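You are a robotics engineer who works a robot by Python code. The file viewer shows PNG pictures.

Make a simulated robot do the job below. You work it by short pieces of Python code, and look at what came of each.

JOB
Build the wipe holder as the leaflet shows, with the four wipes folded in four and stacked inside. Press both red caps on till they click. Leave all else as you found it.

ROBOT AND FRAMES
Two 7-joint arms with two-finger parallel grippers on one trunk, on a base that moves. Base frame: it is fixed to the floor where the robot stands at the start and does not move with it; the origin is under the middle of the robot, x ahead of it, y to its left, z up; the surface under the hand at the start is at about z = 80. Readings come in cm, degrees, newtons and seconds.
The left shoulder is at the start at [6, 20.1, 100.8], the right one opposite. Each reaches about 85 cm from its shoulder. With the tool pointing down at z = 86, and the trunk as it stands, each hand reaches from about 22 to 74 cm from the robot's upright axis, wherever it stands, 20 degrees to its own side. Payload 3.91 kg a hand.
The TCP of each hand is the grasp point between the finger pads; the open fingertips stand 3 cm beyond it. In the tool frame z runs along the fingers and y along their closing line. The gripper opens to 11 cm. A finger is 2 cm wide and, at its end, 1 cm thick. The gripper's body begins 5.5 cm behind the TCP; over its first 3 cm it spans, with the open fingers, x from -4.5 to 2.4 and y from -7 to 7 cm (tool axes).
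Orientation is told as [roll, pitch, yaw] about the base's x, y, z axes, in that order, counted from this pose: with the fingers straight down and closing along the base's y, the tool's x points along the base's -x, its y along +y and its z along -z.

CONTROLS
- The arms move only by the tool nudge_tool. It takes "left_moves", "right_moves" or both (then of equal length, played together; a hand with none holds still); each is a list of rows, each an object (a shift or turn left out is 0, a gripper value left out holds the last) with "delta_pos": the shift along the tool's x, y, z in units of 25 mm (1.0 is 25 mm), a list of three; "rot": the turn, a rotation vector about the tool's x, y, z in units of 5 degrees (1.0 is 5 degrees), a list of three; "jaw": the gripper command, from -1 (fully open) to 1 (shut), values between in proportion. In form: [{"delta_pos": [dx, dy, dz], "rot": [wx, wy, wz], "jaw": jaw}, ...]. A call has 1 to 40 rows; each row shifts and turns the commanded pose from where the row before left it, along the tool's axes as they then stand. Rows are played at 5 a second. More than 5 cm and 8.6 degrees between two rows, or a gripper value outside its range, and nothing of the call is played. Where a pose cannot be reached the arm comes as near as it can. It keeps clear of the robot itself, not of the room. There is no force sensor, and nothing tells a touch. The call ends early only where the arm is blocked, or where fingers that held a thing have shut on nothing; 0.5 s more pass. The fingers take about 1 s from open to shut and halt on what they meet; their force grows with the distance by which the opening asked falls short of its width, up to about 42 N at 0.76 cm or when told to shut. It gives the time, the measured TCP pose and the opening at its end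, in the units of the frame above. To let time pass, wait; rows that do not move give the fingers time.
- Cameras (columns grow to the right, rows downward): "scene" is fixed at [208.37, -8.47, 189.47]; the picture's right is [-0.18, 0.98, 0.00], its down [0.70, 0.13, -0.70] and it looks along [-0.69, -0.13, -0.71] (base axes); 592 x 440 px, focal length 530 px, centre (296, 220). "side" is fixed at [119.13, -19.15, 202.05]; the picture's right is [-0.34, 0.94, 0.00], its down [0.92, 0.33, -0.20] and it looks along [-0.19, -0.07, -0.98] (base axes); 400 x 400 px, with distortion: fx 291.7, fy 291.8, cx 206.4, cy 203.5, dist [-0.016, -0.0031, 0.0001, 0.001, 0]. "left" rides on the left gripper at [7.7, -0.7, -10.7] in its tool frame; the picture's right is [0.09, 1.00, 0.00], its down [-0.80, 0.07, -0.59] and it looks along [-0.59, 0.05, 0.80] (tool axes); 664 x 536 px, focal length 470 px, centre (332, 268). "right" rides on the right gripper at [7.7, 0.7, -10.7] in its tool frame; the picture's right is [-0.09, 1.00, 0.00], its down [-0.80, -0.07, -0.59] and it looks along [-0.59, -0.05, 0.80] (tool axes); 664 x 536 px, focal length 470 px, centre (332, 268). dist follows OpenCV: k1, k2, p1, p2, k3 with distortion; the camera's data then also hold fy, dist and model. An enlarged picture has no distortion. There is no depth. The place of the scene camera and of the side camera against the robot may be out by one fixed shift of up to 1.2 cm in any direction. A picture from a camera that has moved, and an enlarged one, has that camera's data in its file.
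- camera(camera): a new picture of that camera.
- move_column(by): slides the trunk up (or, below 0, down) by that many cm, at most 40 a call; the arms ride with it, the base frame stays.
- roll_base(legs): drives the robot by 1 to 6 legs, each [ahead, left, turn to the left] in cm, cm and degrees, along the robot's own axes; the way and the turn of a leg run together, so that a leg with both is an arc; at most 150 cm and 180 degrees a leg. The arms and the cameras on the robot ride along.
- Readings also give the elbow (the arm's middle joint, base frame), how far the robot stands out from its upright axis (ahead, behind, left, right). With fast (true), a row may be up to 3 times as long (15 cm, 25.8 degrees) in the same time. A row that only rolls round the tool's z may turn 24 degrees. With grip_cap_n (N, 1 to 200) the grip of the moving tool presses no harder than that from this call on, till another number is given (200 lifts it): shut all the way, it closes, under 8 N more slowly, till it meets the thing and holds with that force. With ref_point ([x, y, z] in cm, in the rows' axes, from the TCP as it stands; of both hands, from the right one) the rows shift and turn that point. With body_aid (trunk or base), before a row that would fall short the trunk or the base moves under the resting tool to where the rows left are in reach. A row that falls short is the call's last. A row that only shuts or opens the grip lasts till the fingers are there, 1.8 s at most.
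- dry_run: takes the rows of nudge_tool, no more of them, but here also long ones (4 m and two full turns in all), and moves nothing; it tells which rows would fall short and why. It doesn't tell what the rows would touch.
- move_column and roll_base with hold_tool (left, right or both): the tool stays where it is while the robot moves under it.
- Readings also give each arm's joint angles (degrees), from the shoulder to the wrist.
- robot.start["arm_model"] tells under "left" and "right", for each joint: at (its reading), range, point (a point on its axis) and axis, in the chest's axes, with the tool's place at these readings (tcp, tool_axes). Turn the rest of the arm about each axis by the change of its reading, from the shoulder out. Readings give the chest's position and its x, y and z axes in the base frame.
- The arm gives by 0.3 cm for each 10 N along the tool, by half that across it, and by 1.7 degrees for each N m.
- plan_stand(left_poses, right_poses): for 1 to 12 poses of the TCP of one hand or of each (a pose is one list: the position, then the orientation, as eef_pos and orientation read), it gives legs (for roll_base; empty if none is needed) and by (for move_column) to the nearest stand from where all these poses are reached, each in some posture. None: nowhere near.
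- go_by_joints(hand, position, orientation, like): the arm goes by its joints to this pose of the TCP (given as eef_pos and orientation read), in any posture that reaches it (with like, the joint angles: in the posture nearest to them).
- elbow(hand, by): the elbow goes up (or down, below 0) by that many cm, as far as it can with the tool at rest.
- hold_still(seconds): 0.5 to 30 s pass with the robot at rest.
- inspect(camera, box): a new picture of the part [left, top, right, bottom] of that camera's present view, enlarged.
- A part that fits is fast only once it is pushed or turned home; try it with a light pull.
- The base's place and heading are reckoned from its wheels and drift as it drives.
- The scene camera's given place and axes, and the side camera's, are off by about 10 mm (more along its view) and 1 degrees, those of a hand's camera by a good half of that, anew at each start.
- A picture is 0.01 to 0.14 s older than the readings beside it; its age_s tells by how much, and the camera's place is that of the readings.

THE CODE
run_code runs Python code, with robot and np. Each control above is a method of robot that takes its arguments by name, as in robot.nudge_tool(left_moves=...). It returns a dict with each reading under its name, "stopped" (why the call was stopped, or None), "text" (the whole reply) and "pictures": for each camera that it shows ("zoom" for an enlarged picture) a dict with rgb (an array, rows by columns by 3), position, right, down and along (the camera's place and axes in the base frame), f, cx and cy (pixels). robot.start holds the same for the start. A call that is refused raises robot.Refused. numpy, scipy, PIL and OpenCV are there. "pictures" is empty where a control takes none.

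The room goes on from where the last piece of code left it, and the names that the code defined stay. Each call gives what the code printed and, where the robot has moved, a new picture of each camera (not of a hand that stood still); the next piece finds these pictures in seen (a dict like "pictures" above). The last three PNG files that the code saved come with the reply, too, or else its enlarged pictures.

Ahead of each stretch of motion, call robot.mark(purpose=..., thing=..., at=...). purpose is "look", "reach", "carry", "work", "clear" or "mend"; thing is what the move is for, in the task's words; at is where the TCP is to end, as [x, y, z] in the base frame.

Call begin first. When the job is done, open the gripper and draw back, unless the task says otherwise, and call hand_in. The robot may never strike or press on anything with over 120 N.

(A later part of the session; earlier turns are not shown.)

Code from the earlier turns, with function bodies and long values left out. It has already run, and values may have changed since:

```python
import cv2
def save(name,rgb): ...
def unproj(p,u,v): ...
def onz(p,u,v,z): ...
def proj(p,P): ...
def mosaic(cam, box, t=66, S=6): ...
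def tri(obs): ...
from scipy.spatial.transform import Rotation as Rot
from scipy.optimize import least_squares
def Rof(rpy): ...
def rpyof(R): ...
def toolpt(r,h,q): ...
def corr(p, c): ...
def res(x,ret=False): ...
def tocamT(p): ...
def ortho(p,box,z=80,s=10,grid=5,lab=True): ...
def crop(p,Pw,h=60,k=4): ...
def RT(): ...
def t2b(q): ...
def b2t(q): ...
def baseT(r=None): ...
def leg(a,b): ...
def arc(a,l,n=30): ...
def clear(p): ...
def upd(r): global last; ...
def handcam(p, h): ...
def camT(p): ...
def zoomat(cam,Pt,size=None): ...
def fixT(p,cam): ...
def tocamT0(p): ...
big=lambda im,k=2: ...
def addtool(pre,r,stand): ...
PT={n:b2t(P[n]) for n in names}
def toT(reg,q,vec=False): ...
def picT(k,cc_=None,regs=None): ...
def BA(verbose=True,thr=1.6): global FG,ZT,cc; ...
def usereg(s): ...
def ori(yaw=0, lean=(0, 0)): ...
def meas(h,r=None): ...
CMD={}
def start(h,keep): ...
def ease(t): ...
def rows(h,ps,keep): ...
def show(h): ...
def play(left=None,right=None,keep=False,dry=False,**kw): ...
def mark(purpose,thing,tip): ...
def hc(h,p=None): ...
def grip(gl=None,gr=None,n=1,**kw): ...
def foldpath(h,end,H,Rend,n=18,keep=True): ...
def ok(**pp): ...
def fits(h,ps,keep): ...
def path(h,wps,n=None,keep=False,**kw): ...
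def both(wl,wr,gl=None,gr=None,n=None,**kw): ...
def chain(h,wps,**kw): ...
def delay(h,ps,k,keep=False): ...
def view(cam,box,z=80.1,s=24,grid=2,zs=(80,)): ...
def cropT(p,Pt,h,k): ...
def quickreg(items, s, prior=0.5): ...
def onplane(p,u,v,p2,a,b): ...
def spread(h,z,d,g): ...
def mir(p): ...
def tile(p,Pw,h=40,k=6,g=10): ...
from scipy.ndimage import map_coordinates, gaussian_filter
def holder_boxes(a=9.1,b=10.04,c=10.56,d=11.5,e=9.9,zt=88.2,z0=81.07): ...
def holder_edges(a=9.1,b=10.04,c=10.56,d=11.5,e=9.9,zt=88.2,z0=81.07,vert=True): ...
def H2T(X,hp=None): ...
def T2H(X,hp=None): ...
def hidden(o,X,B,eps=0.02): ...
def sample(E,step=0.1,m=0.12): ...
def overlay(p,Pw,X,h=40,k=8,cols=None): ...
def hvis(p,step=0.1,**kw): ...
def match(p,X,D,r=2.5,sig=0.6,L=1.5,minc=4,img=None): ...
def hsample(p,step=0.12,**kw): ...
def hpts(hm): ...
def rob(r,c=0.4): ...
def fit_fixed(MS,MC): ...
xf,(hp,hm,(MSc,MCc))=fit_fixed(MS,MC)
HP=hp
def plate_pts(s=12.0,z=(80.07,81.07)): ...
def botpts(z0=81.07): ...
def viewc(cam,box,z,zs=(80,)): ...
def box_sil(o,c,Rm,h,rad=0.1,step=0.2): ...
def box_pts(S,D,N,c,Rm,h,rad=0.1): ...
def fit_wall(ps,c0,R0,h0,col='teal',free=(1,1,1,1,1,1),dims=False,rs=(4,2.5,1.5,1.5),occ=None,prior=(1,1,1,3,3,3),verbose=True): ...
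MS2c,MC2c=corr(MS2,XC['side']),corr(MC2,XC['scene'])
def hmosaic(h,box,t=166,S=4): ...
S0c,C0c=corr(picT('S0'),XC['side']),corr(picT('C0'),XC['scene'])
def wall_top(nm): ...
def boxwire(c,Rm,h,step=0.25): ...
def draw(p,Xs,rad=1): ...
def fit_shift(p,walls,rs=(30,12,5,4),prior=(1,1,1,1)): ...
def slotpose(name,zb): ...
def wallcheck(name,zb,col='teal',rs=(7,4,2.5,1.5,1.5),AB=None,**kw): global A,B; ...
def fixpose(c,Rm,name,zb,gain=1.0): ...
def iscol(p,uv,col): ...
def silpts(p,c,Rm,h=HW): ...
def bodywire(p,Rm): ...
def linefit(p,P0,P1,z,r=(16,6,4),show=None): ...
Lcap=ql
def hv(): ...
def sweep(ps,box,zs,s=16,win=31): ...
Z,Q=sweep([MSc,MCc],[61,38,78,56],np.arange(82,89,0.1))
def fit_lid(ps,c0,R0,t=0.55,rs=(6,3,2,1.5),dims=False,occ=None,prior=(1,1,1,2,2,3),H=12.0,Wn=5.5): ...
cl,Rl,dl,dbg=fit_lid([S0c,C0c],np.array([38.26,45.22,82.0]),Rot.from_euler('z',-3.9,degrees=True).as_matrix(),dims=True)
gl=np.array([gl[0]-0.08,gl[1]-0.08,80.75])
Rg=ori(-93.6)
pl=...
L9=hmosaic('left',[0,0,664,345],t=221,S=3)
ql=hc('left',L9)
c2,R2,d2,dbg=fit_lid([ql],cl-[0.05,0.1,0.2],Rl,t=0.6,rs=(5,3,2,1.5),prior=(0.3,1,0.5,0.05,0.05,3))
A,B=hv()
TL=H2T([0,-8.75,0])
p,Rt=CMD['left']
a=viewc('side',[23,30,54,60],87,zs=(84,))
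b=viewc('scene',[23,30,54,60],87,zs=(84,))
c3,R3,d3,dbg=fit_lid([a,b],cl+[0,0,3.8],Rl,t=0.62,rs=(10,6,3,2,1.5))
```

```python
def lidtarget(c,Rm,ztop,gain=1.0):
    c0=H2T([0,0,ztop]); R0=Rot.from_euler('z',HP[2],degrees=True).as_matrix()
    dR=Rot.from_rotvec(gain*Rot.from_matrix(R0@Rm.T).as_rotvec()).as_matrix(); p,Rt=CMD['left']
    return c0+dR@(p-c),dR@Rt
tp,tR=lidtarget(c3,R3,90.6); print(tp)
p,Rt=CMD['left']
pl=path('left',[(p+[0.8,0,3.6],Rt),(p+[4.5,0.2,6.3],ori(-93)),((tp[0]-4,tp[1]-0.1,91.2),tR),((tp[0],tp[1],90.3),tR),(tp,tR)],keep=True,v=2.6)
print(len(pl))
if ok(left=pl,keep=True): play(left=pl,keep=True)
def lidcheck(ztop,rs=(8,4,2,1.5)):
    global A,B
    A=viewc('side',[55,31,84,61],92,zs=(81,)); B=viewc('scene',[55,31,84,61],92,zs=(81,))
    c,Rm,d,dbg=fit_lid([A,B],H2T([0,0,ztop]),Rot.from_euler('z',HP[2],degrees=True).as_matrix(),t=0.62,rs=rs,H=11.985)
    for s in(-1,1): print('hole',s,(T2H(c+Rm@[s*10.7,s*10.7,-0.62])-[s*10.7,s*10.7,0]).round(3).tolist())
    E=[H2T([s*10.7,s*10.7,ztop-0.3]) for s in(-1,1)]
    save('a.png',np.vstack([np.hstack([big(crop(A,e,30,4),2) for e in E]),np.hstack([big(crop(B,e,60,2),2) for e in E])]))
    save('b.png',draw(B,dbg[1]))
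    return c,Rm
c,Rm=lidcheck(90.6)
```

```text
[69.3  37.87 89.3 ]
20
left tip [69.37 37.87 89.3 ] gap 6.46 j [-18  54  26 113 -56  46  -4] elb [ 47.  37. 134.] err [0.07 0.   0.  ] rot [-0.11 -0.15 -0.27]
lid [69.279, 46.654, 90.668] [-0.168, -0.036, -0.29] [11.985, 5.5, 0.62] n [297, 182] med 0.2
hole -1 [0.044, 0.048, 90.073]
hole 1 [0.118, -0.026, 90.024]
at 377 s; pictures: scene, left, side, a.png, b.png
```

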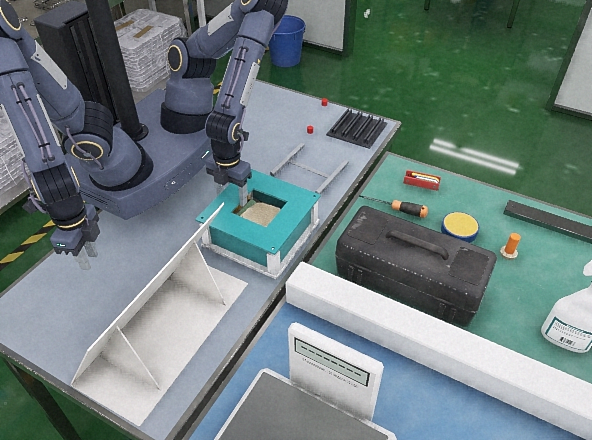

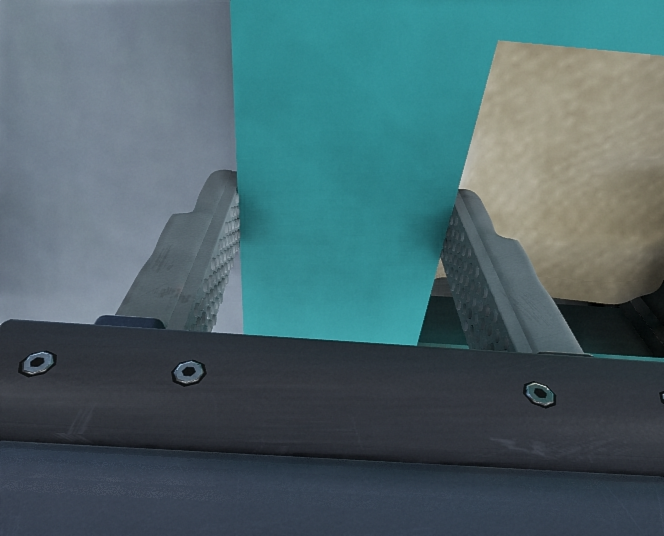

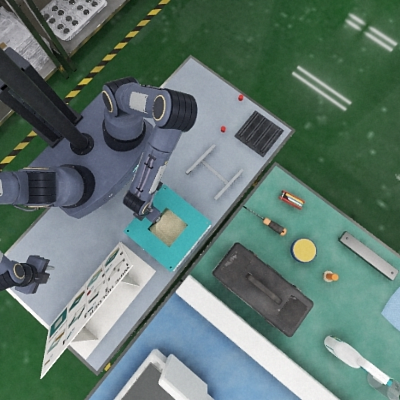

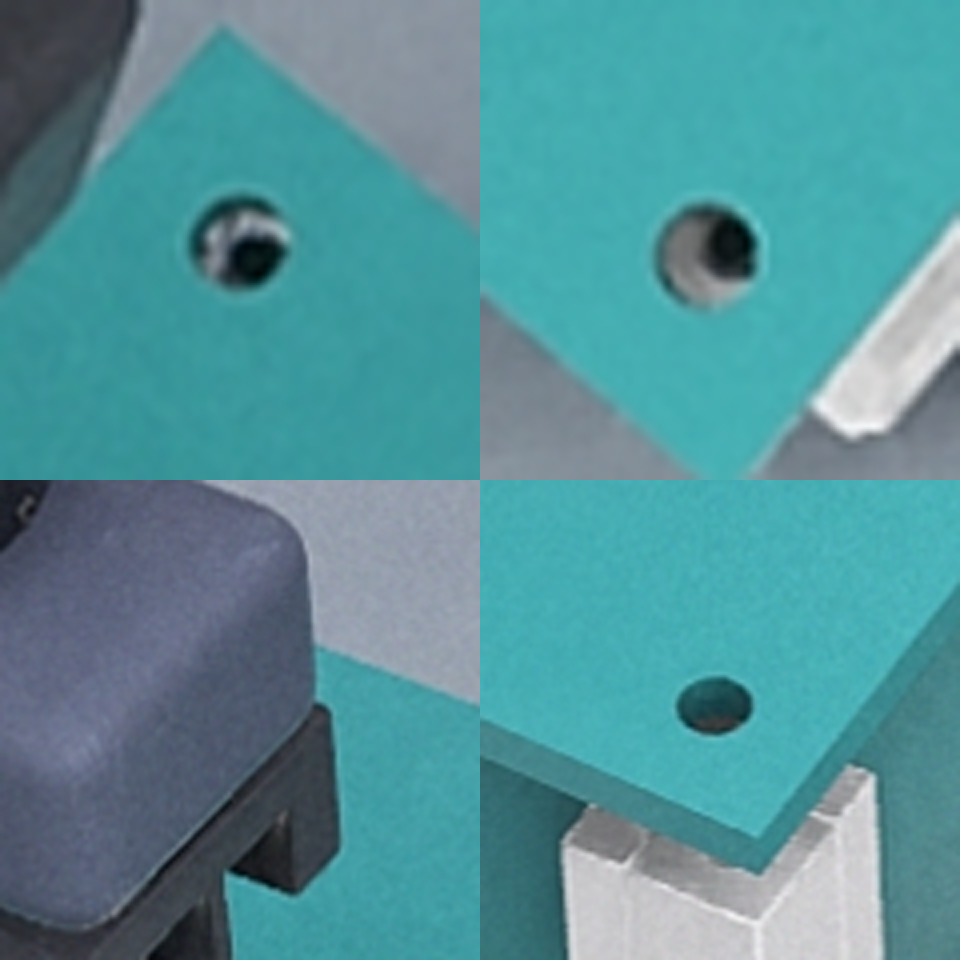

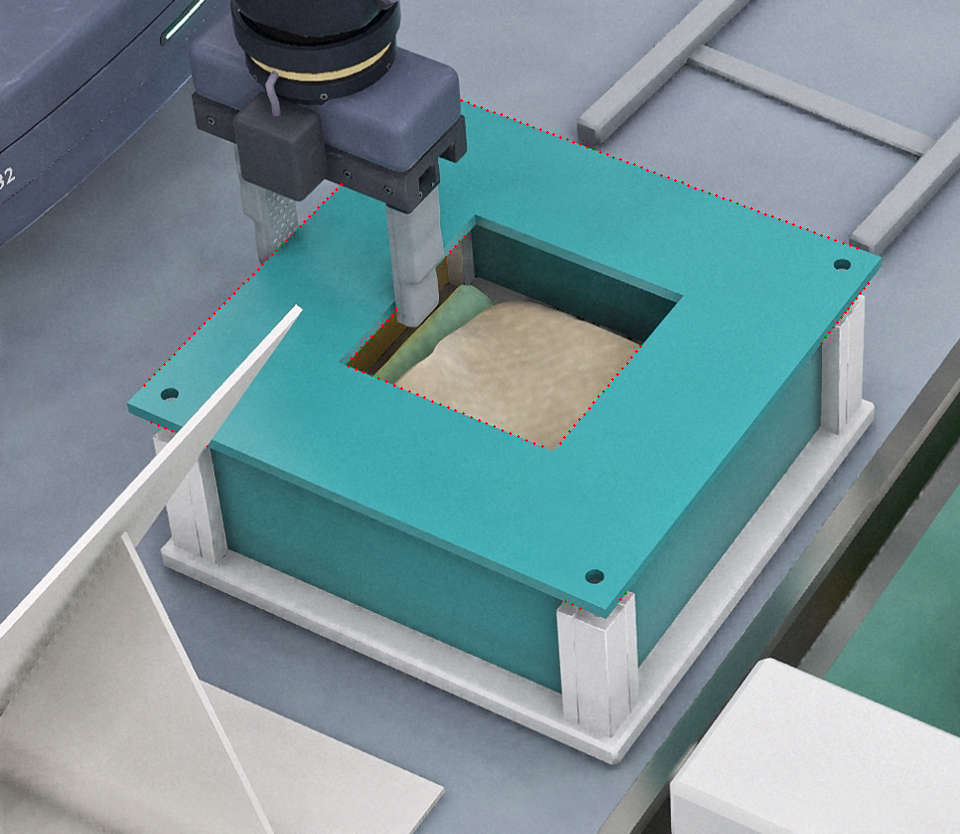

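```python
tp,tR=lidtarget(c,Rm,90.66,gain=0.8); print(tp)
play(left=[(tp-[0,0,d],tR,0) for d in(0.05,0.15,0.35,0.65,1.0,1.35,1.65,1.86)],keep=True)
c,Rm=lidcheck(88.9)
```

```text
[69.25 37.86 89.27]
left tip [69.33 37.85 87.51] gap 6.46 j [-18  56  24 113 -58  44  -1] elb [ 48.  37. 134.] err [ 0.08 -0.01  0.1 ] rot [ 0.06 -0.18  0.08]
lid [69.188, 46.643, 88.937] [0.025, -0.112, 0.227] [11.985, 5.5, 0.62] n [299, 185] med 0.17
hole -1 [0.051, -0.058, 88.291]
hole 1 [-0.069, 0.061, 88.342]
at 379 s; pictures: scene, left, side, a.png, b.png
```

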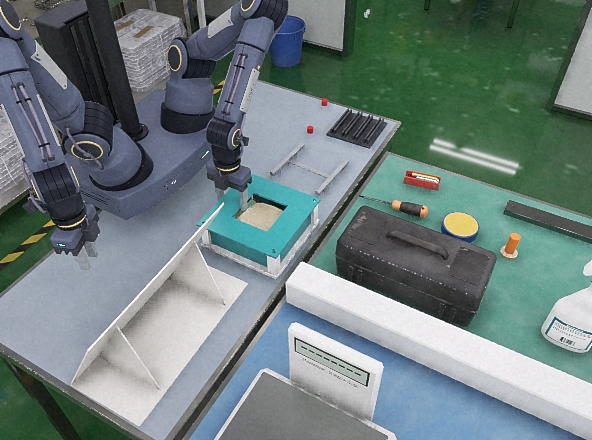

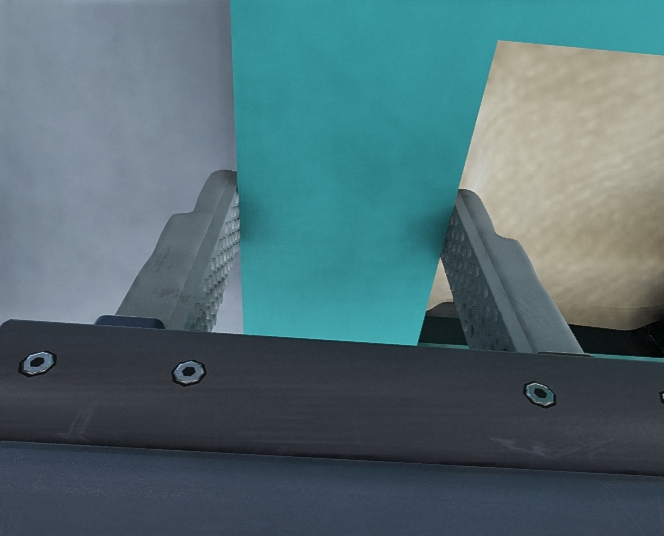

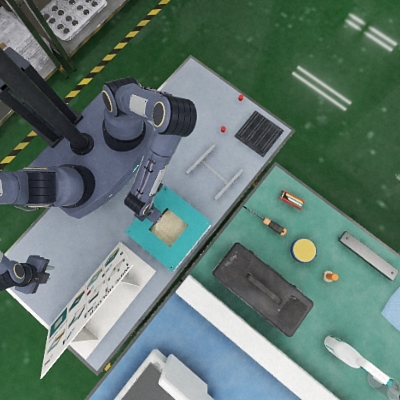

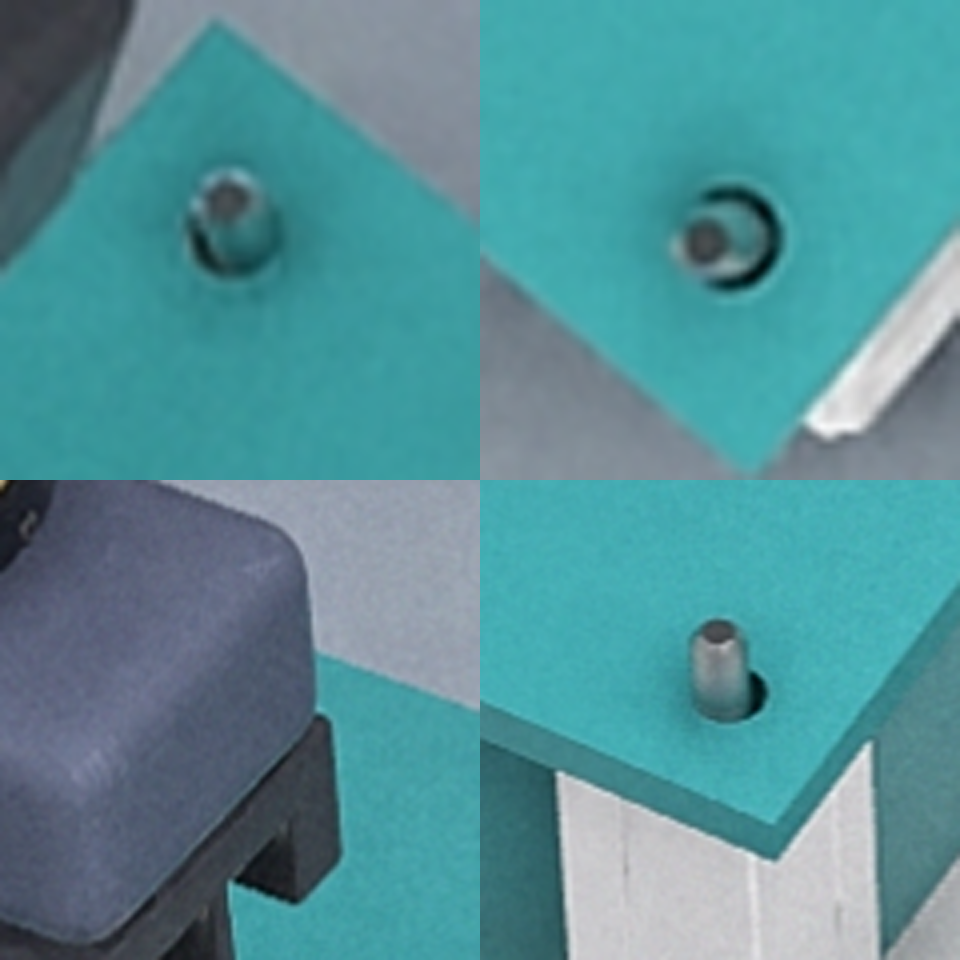

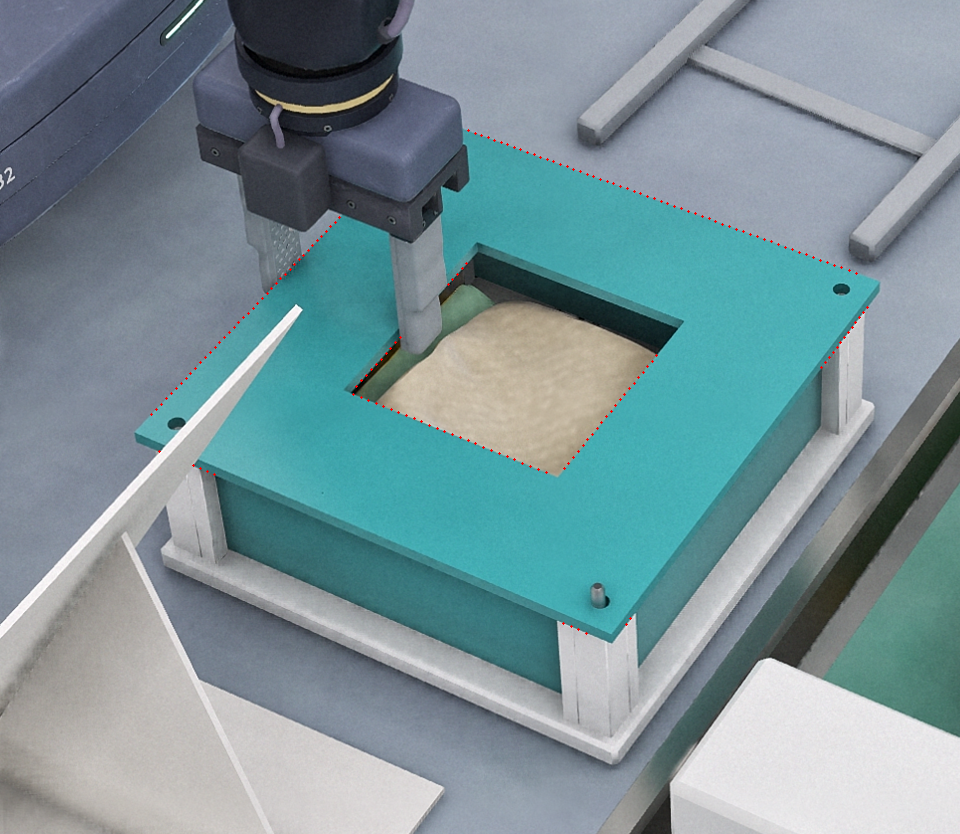

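```python
def isred(p,uv):
    im=p['_f']; v=np.stack([map_coordinates(im[...,k],[uv[:,1],uv[:,0]],order=1,mode='nearest') for k in range(3)],1)
    r,g,b=v.T; return (r-(g+b)/2)/(v.sum(1)+1)>0.2
def cyl_sil(o,c,Rm,R,Hh,rad=0.1,n=48):
    # c: centre of the bottom face. returns (angle, height 0..1), dirs, outward normals (local)
    ol=(o-c)@Rm; a0=np.arctan2(ol[1],ol[0]); da=np.arccos(R/np.hypot(ol[0],ol[1])); S=[];D=[];N=[]
    for a in np.linspace(0,2*np.pi,n,endpoint=False):
        er=np.array([np.cos(a),np.sin(a),0]); front=np.cos(a-a0)>np.cos(da); t=0 if front else 1
        w=ol-(er*R+[0,0,t*Hh]); w2=np.array([w@er,w[2]]); w2/=np.linalg.norm(w2); nn=np.array([abs(w2[1]),abs(w2[0])*(1 if t else -1)])
        S.append([a,t]); D.append([-er[1],er[0],0]); N.append(er*nn[0]+[0,0,nn[1]])
    for a in(a0-da,a0+da):
        for t in np.linspace(0.1,0.9,9): S.append([a,t]); D.append([0,0,1]); N.append([np.cos(a),np.sin(a),0])
    return np.array(S),np.array(D,float),np.array(N)
def cyl_pts(S,N,c,Rm,R,Hh,rad=0.08): return (np.stack([(R-rad)*np.cos(S[:,0]),(R-rad)*np.sin(S[:,0]),rad+S[:,1]*(Hh-2*rad)],1)+rad*N)@Rm.T+c
def fit_cap(ps,c0,Rm=np.eye(3),R=1.0,Hh=1.8,prior=(1,1,0.02,1e-4,1e-4),rs=(7,4,2,1.5),occ=None):
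    x=np.zeros(5); pr=np.array(prior,float)
    un=lambda x:(c0+Rm@x[:3],Rm,R+x[3],Hh+x[4])
    for r in rs:
        c,_,R_,H_=un(x); M=[]
        for p in ps:
            S,D,N=cyl_sil(p['position'],c,Rm,R_,H_); X=cyl_pts(S,N,*un(x)); sc=max(1,p['f']/np.linalg.norm(c-p['position'])/20)
            uv,n,w=match(p,X,D@Rm.T,r=r*sc,minc=2/sc,L=0.8,sig=0.7); no=proj(p,X+0.01*N@Rm.T)-proj(p,X); no=n*np.sign((no*n).sum(1))[:,None]
            w=w*isred(p,uv-3*no)*~isred(p,uv+3.5*no)
            if occ is not None: w=w*~occ(p,X)
            M.append((S,N,uv,no,w,sc))
        f=lambda x:np.concatenate([rob(((proj(p,cyl_pts(S,N,*un(x)))-uv)*n).sum(1)/sc)*w for p,(S,N,uv,n,w,sc) in zip(ps,M)]+[0.4*x/pr])
        sol=least_squares(f,x,x_scale=np.minimum(pr,0.1)); x=sol.x
    c,_,R_,H_=un(x); print('cap',c.round(3).tolist(),'R %.3f H %.3f'%(R_,H_),'n',[int((m[4]>0).sum()) for m in M],'med',np.median(np.abs(sol.fun[sol.fun!=0])).round(2))
    return c,[cyl_pts(m[0],m[1],*un(x))[m[4]>0] for m in M]
T=[]
for k in('cap1','cap2'):
    c_,dbg=fit_cap([MS2c,MC2c],np.r_[PT[k][:2],80.1],prior=(1,1,1,0.3,0.3)); T.append(np.hstack([overlay(MS2c,c_+[0,0,1],dbg[0],30,6),overlay(MC2c,c_+[0,0,1],dbg[1],36,5)]))
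save('a.png',np.vstack(T))
c_,dbg=fit_cap([Lcap],np.r_[PT['cap2'][:2],80.05],prior=(1,1,0.02,0.3,0.3)); save('b.png',overlay(Lcap,c_+[0,0,1],dbg[0],150,3))
# pin tops
for s in(-1,1): print(H2T([s*10.7,s*10.7,0]))
```

```text
cap [3.55, 32.706, 79.987] R 1.065 H 2.040 n [64, 66] med 0.27
cap [20.685, 36.004, 80.008] R 1.086 H 1.973 n [66, 66] med 0.21
cap [20.443, 35.937, 80.05] R 1.072 H 1.955 n [52] med 0.1
[58.48 35.96  0.  ]
[79.92 57.32  0.  ]
at 379 s; pictures: a.png, b.png
```

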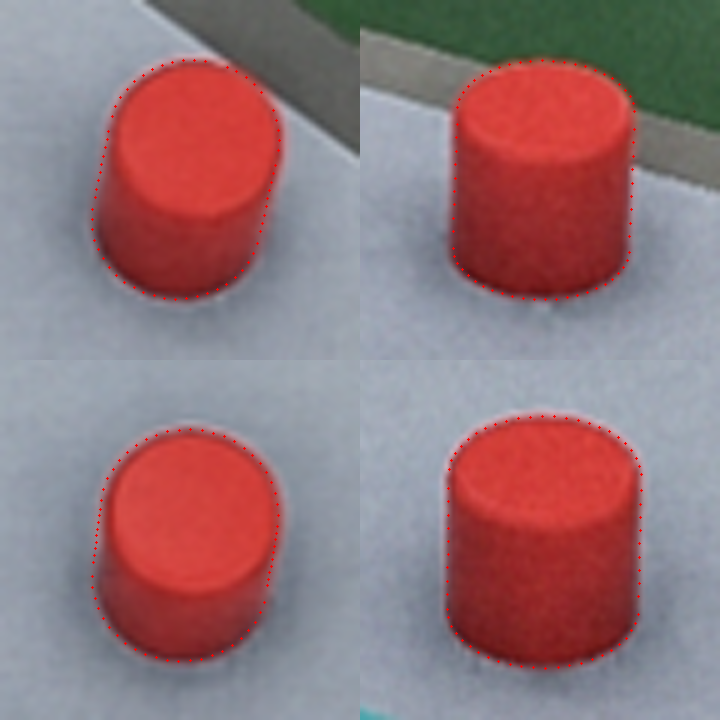

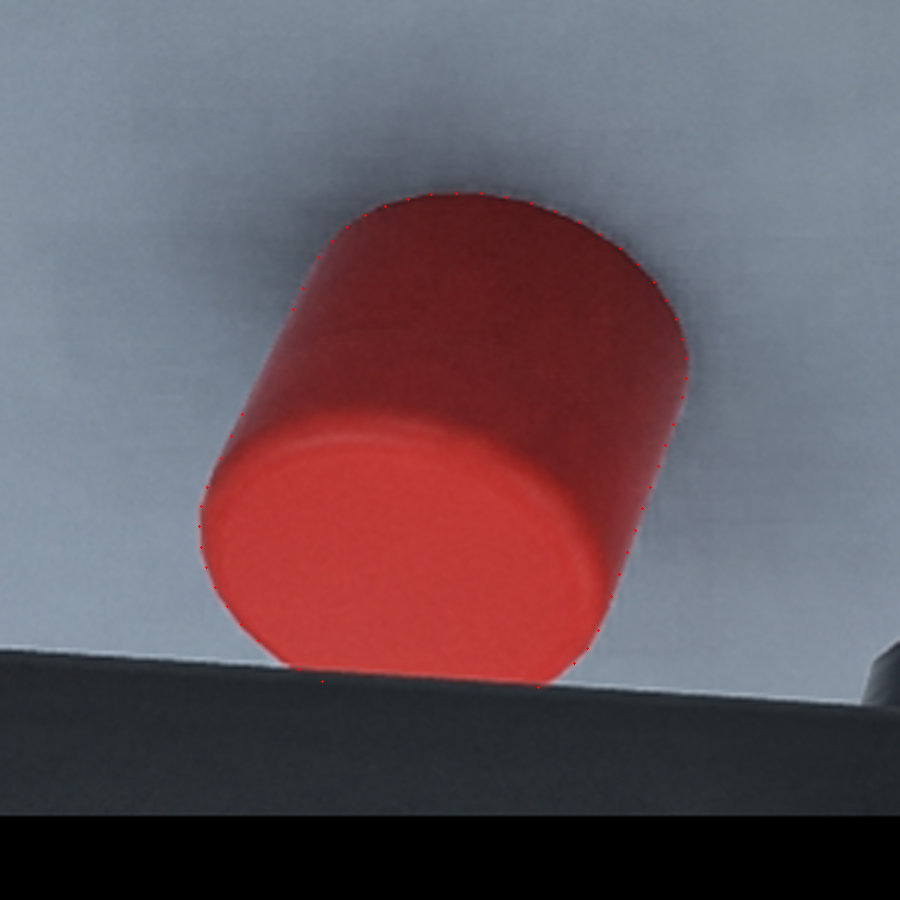

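```python
p,Rt=CMD['left']
mark('clear','lid',p+[0,0,4])
play(left=[(p+[0,0,0.05],Rt,6.6),(p+[0,0,0.1],Rt,7.6),(p+[0,0,0.1],Rt,7.6)],keep=True)
gc=np.array([20.42,35.93,80.5]); Rg=ori(-56)
mark('reach','red cap',gc)
pl=path('left',[(p+[0,0,2.4],Rt),(p+[-3,0,4.5],Rt),((54,37.3,92),ori(-80)),((25,36.1,88),ori(-58)),(gc+[0,0,3.3],Rg),(gc,Rg)],keep=True,gaps=[(0.25,7.6),(0.7,3.6)],v=3.0)
print(len(pl))
if ok(left=pl,keep=True): play(left=pl,keep=True)
def capcam(): 
    z=hmosaic('left',[250,110,416,245],t=166,S=4); return hc('left',z)
ql=capcam(); c_,dbg=fit_cap([ql],np.r_[gc[:2],80.05],R=1.07,Hh=1.95,prior=(1,1,0.02,0.02,0.02)); save('a.png',draw(ql,dbg[0]))
p,Rm=meas('left'); print('cap in tool',(c_-p)@Rm)
c,Rm=lidcheck(88.9); save('c.png',draw(ql,dbg[0]))
```

```text
left tip [69.3  37.89 87.45] gap 7.55 j [-18  56  24 113 -58  44  -1] elb [ 48.  37. 134.] err [ 0.05  0.03 -0.06] rot [-0.04 -0.08  0.08]
27
left tip [20.43 35.93 80.44] gap 3.55 j [ 54  37   8 111 -50  24 -58] elb [ 21.  23. 132.] err [ 0.01  0.   -0.06] rot [ 0.14 -0.03 -0.07]
cap [20.575, 35.744, 80.049] R 1.070 H 1.946 n [25] med 0.07
cap in tool [-0.02 -0.24  0.39]
lid [69.144, 46.676, 88.927] [0.016, -0.126, 0.212] [11.985, 5.5, 0.62] n [344, 214] med 0.18
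hole -1 [0.004, -0.022, 88.281]
hole 1 [-0.11, 0.091, 88.334]
at 386 s; pictures: scene, left, side, a.png, b.png, c.png
```

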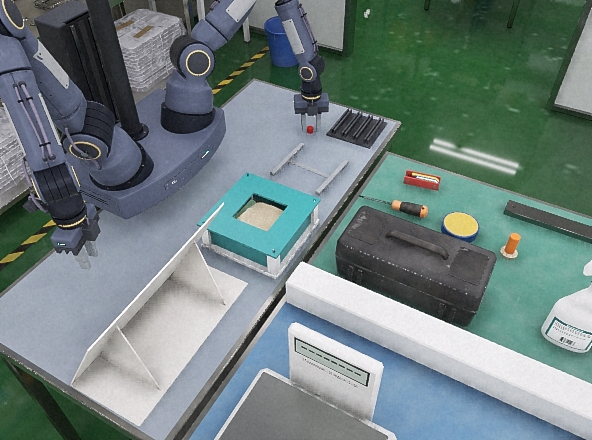

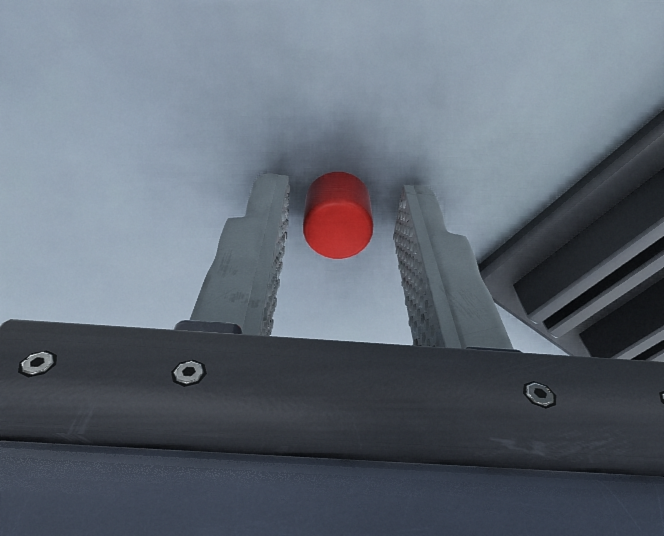

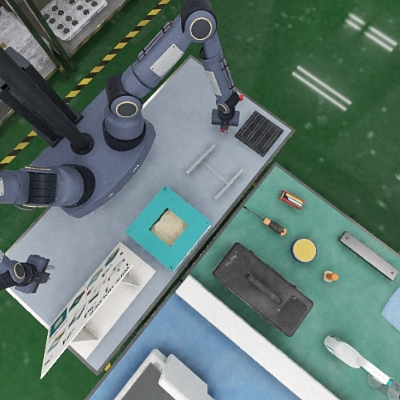

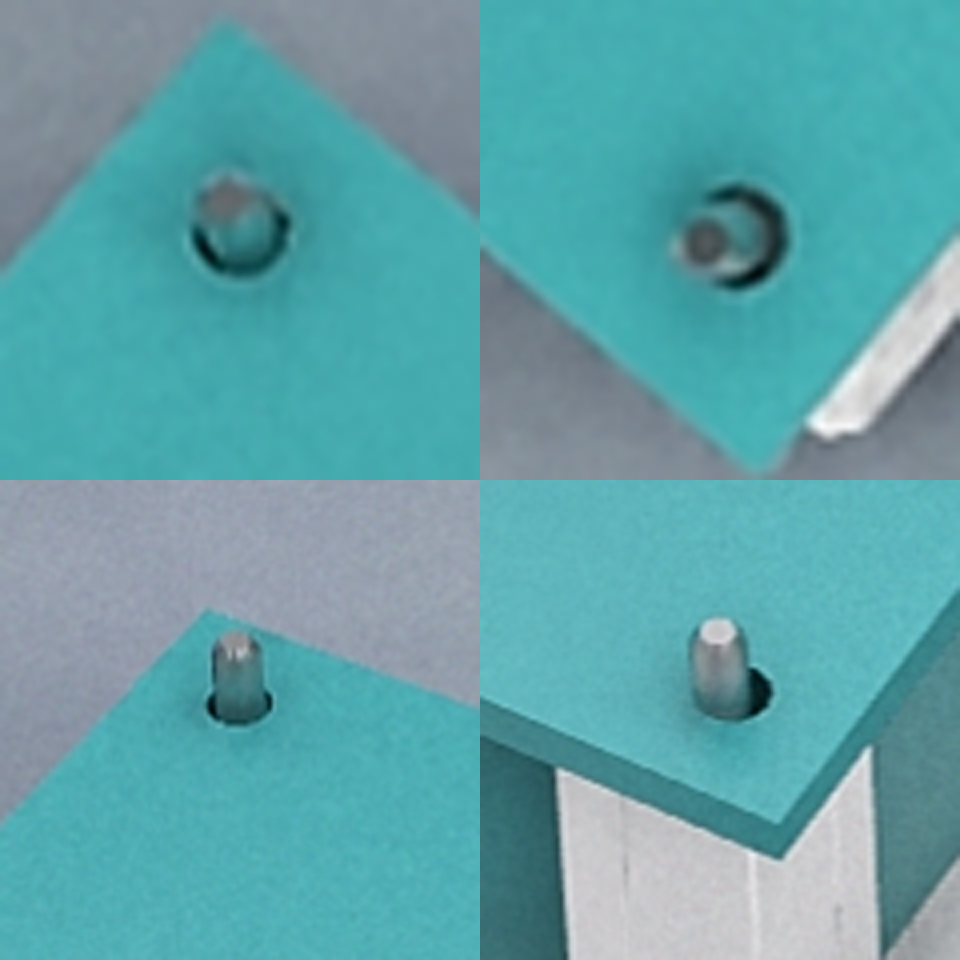

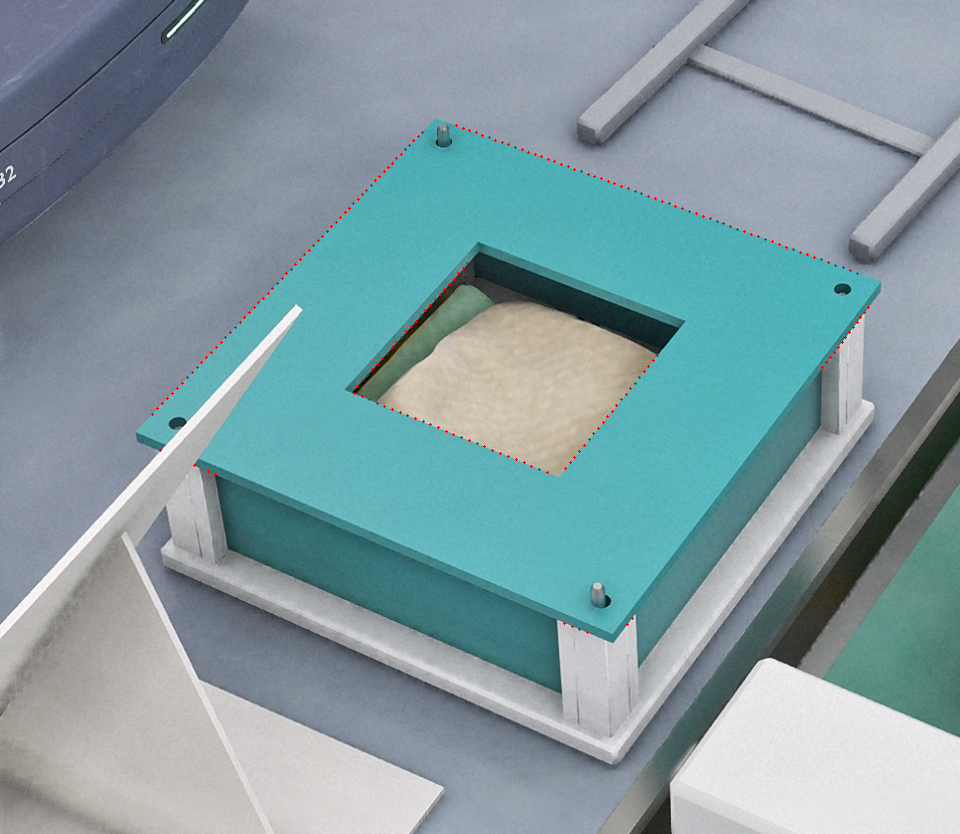

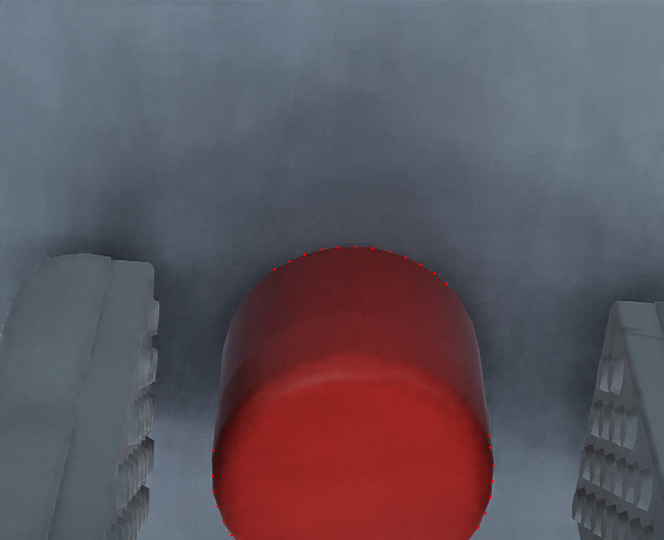

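```python
PIN={}
for s,(a,b) in ((-1,((227,200),(236,160))),(1,((226,245),(238,152)))):
    e=H2T([s*10.7,s*10.7,88.6]); ua=np.round(proj(A,e))-30+(np.array(a)+0.5)/8-0.5; ub=np.round(proj(B,e))-60+(np.array(b)+0.5)/4-0.5
    X,res=tri([(A,*ua),(B,*ub)]); PIN[s]=X; print(X.round(3).tolist(),res,T2H(X))
Alid,Blid=A,B
p,Rt=CMD['left']; d=np.array([0.14,-0.18,0.03])
play(left=[(p+d*0.7,Rt,3.2),(p+d,Rt,2.6),(p+d,Rt,2.0),(p+d,Rt,0)],keep=True)
def capcam(): return hc('left',hmosaic('left',[262,140,428,274],t=166,S=4))
ql=capcam(); p,Rm=meas('left')
c_,dbg=fit_cap([ql],np.r_[p[:2],80.05],R=1.07,Hh=1.95,prior=(1,1,0.02,0.02,0.02)); save('a.png',draw(ql,dbg[0])); INH=(c_-p)@Rm; print('cap in tool',INH.round(3).tolist())
b=viewc('scene',[17,32,24,39],84); save('b.png',big(b['rgb'],4))
```

```text
[58.458, 35.95, 89.853] 0.001992351432412011 [-10.72 -10.71  89.85]
[79.918, 57.345, 89.979] 0.007476959183605297 [10.7  10.72 89.98]
left tip [20.58 35.79 80.52] gap 2.05 j [ 54  37   8 112 -50  24 -58] elb [ 21.  23. 132.] err [ 0.02  0.04 -0.01] rot [ 0.    0.   -0.07]
cap [20.592, 35.735, 80.051] R 1.067 H 1.961 n [43] med 0.08
cap in tool [0.017, -0.05, 0.469]
at 388 s; pictures: scene, left, side, a.png, b.png
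```

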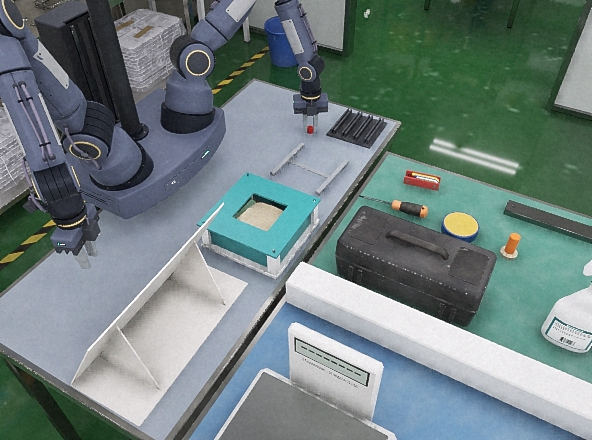

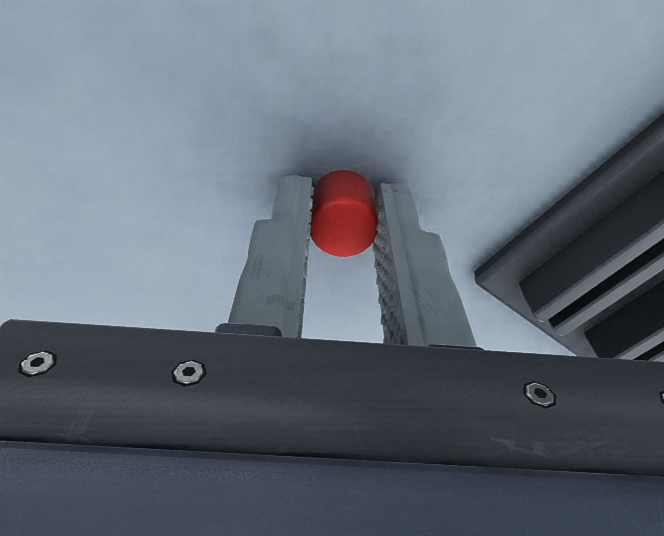

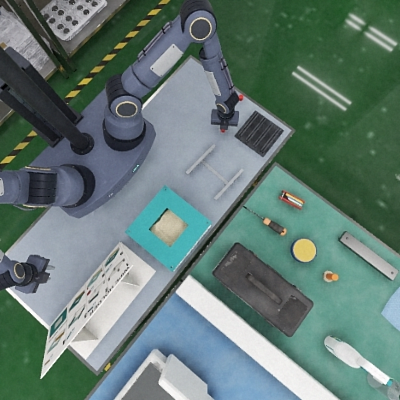

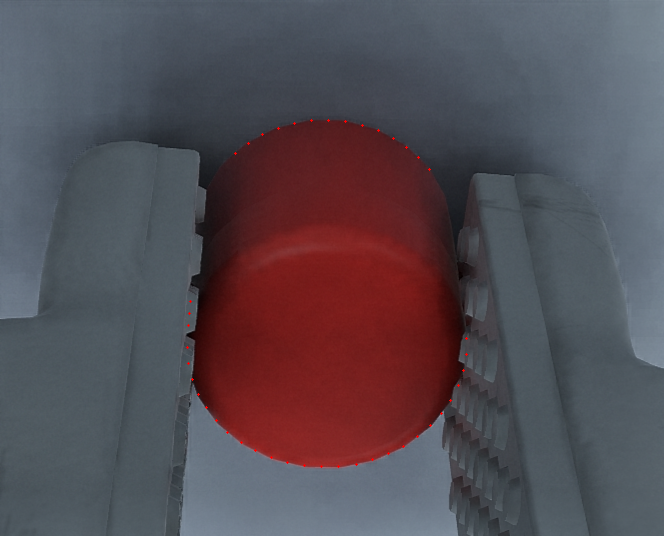

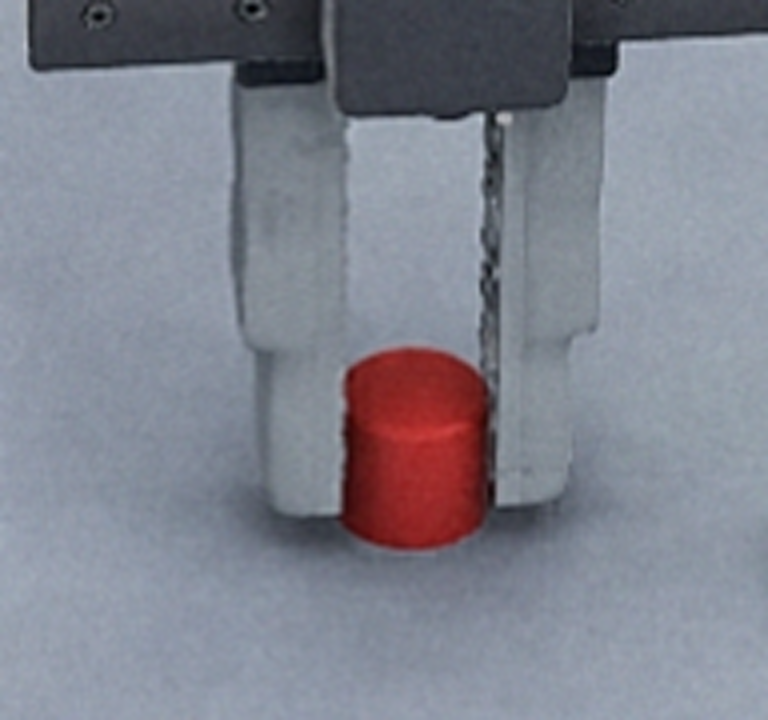

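```python
p,Rt=CMD['left']; t=np.array([79.89,57.29,90.45])
mark('carry','red cap',t-[0,0,1.3])
pl=path('left',[(p+[0.3,0.1,3.2],Rt),((30,39.2,89.5),Rt),((50,46.5,93.2),Rt),((76,55.9,93.2),Rt),(t+[0,0,1.5],Rt),(t,Rt)],keep=True,v=3.2)
print(len(pl))
if ok(left=pl,keep=True): play(left=pl,keep=True)
def capcheck(s,zb,prior=(1,1,0.02,1e-4,1e-4)):
    global A,B
    P0=np.r_[PIN[s][:2],zb]; box=[P0[0]-3,P0[1]-3,P0[0]+3,P0[1]+3]
    A=viewc('side',box,93,zs=(87,)); B=viewc('scene',box,93,zs=(87,)); Rt=CMD['left'][1]
    Rz=Rot.from_euler('z',np.arctan2(-Rt[1,0],-Rt[0,0])).as_matrix()
    c,dbg=fit_cap([B],P0,Rz,R=1.08,Hh=1.96,prior=prior); print('cap - pin (toward scene cam, lateral, z)',((c-P0)@Rz).round(3).tolist(),' uv',(c-P0)[:2].round(3).tolist())
    ql=capcam(); p,Rm=meas('left')
    c_,d2=fit_cap([ql],p+Rm@INH,Rm@np.diag([1,-1,-1]),R=1.07,Hh=1.96,prior=(1,1,0.3,1e-4,1e-4)); print('cap in tool',((c_-p)@Rm).round(3).tolist())
    t=np.linspace(0,2*np.pi,30); ring=lambda r,z:np.stack([P0[0]+r*np.cos(t),P0[1]+r*np.sin(t),0*t+z],1)
    save('a.png',np.hstack([overlay(B,P0+[0,0,0.5],[dbg[0],np.vstack([ring(0.15,89.92),ring(0.27,88.92)])],50,6),overlay(A,P0,[ring(0.15,89.92)],50,6)]))
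    return c
c=capcheck(1,90.25)
z=hc('left',hmosaic('left',[200,40,480,266],t=280,S=2.37)); save('b.png',draw(z,np.array([[x,y,88.67] for x,y in [H2T([12,tt,0])[:2]+[-0.1,0.08] for tt in np.arange(0,12.01,0.25)]+[H2T([tt,12,0])[:2]+[-0.1,0.08] for tt in np.arange(0,12.01,0.25)]])))
```

```text
30
left tip [79.92 57.18 90.42] gap 2.05 j [-25  76  22  55 -41  69  -1] elb [ 56.  40. 125.] err [ 0.03 -0.11 -0.03] rot [ 0.    0.   -0.07]
cap [80.143, 57.388, 90.254] R 1.080 H 1.960 n [61] med 0.33
cap - pin (toward scene cam, lateral, z) [0.21, -0.089, 0.004]  uv [0.224, 0.044]
cap [79.943, 57.147, 89.912] R 1.070 H 1.960 n [40] med 0.06
cap in tool [-0.001, -0.045, 0.508]
at 395 s; pictures: scene, left, side, a.png, b.png
```

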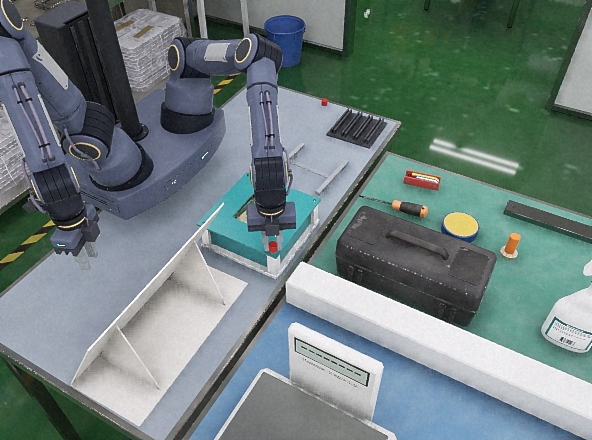

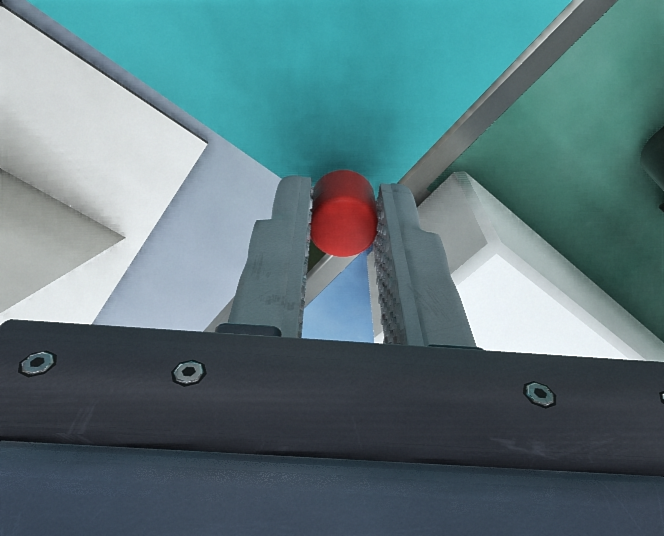

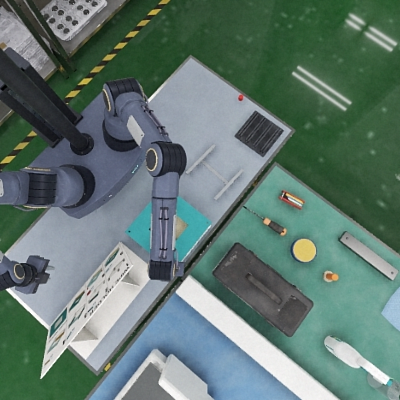

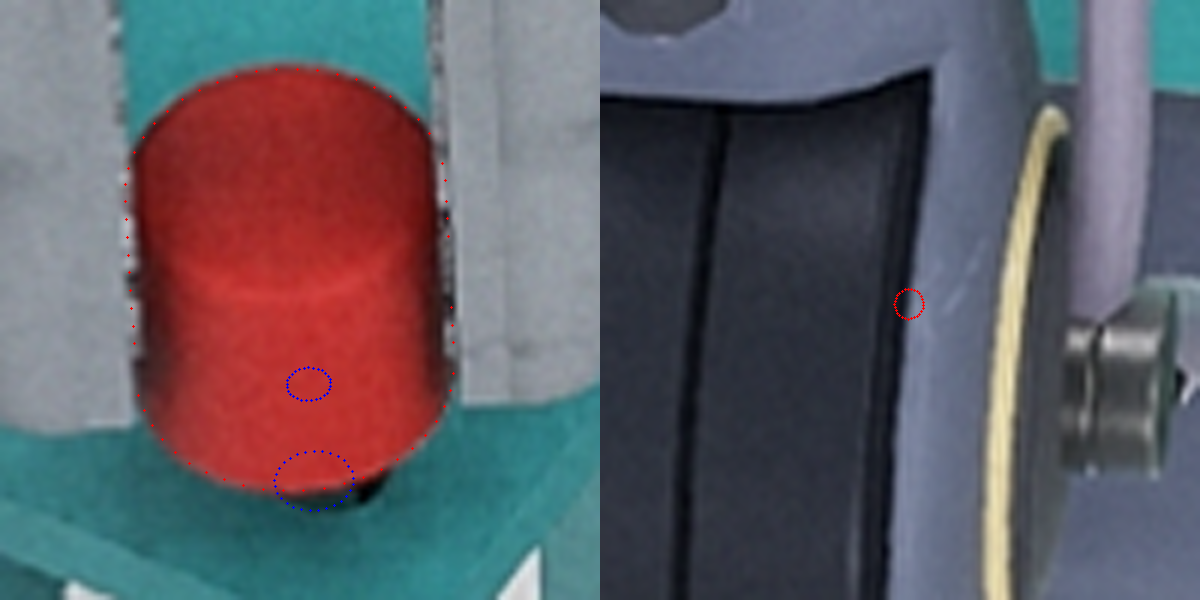

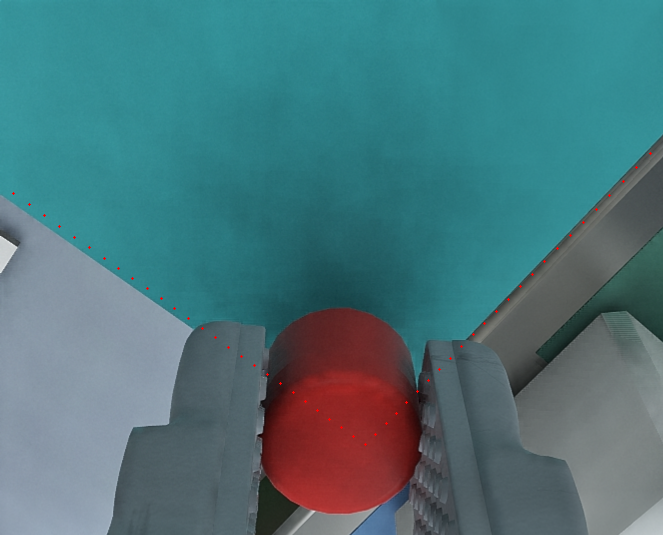

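```python
p,Rt=CMD['left']; tp=p+[0.01,0.10,0]
mark('work','red cap',tp-[0,0,1.05])
play(left=[(tp-[0,0,d],Rt,0) for d in(0.0,0.03,0.2,0.45,0.75,1.0,1.2)],keep=True)
m=meas('left')[0]; print('cap bottom',m[2]-0.47,'force ~',(m[2]-CMD['left'][0][2]+0.03)/0.03)
c=capcheck(1,m[2]-0.47)
```

```text
left tip [79.9  57.31 89.46] gap 2.05 j [-25  77  21  54 -41  68  -2] elb [ 56.  40. 125.] err [ 0.   -0.08  0.21] rot [-0.14  0.03 -0.07]
cap bottom 88.99000913851332 force ~ 8.000304617110467
cap [79.874, 57.386, 88.993] R 1.080 H 1.960 n [63] med 0.38
cap - pin (toward scene cam, lateral, z) [-0.014, 0.059, 0.003]  uv [-0.045, 0.042]
cap [79.93, 57.266, 88.952] R 1.070 H 1.960 n [43] med 0.06
cap in tool [0.001, -0.05, 0.508]
at 397 s; pictures: scene, left, side, a.png
```

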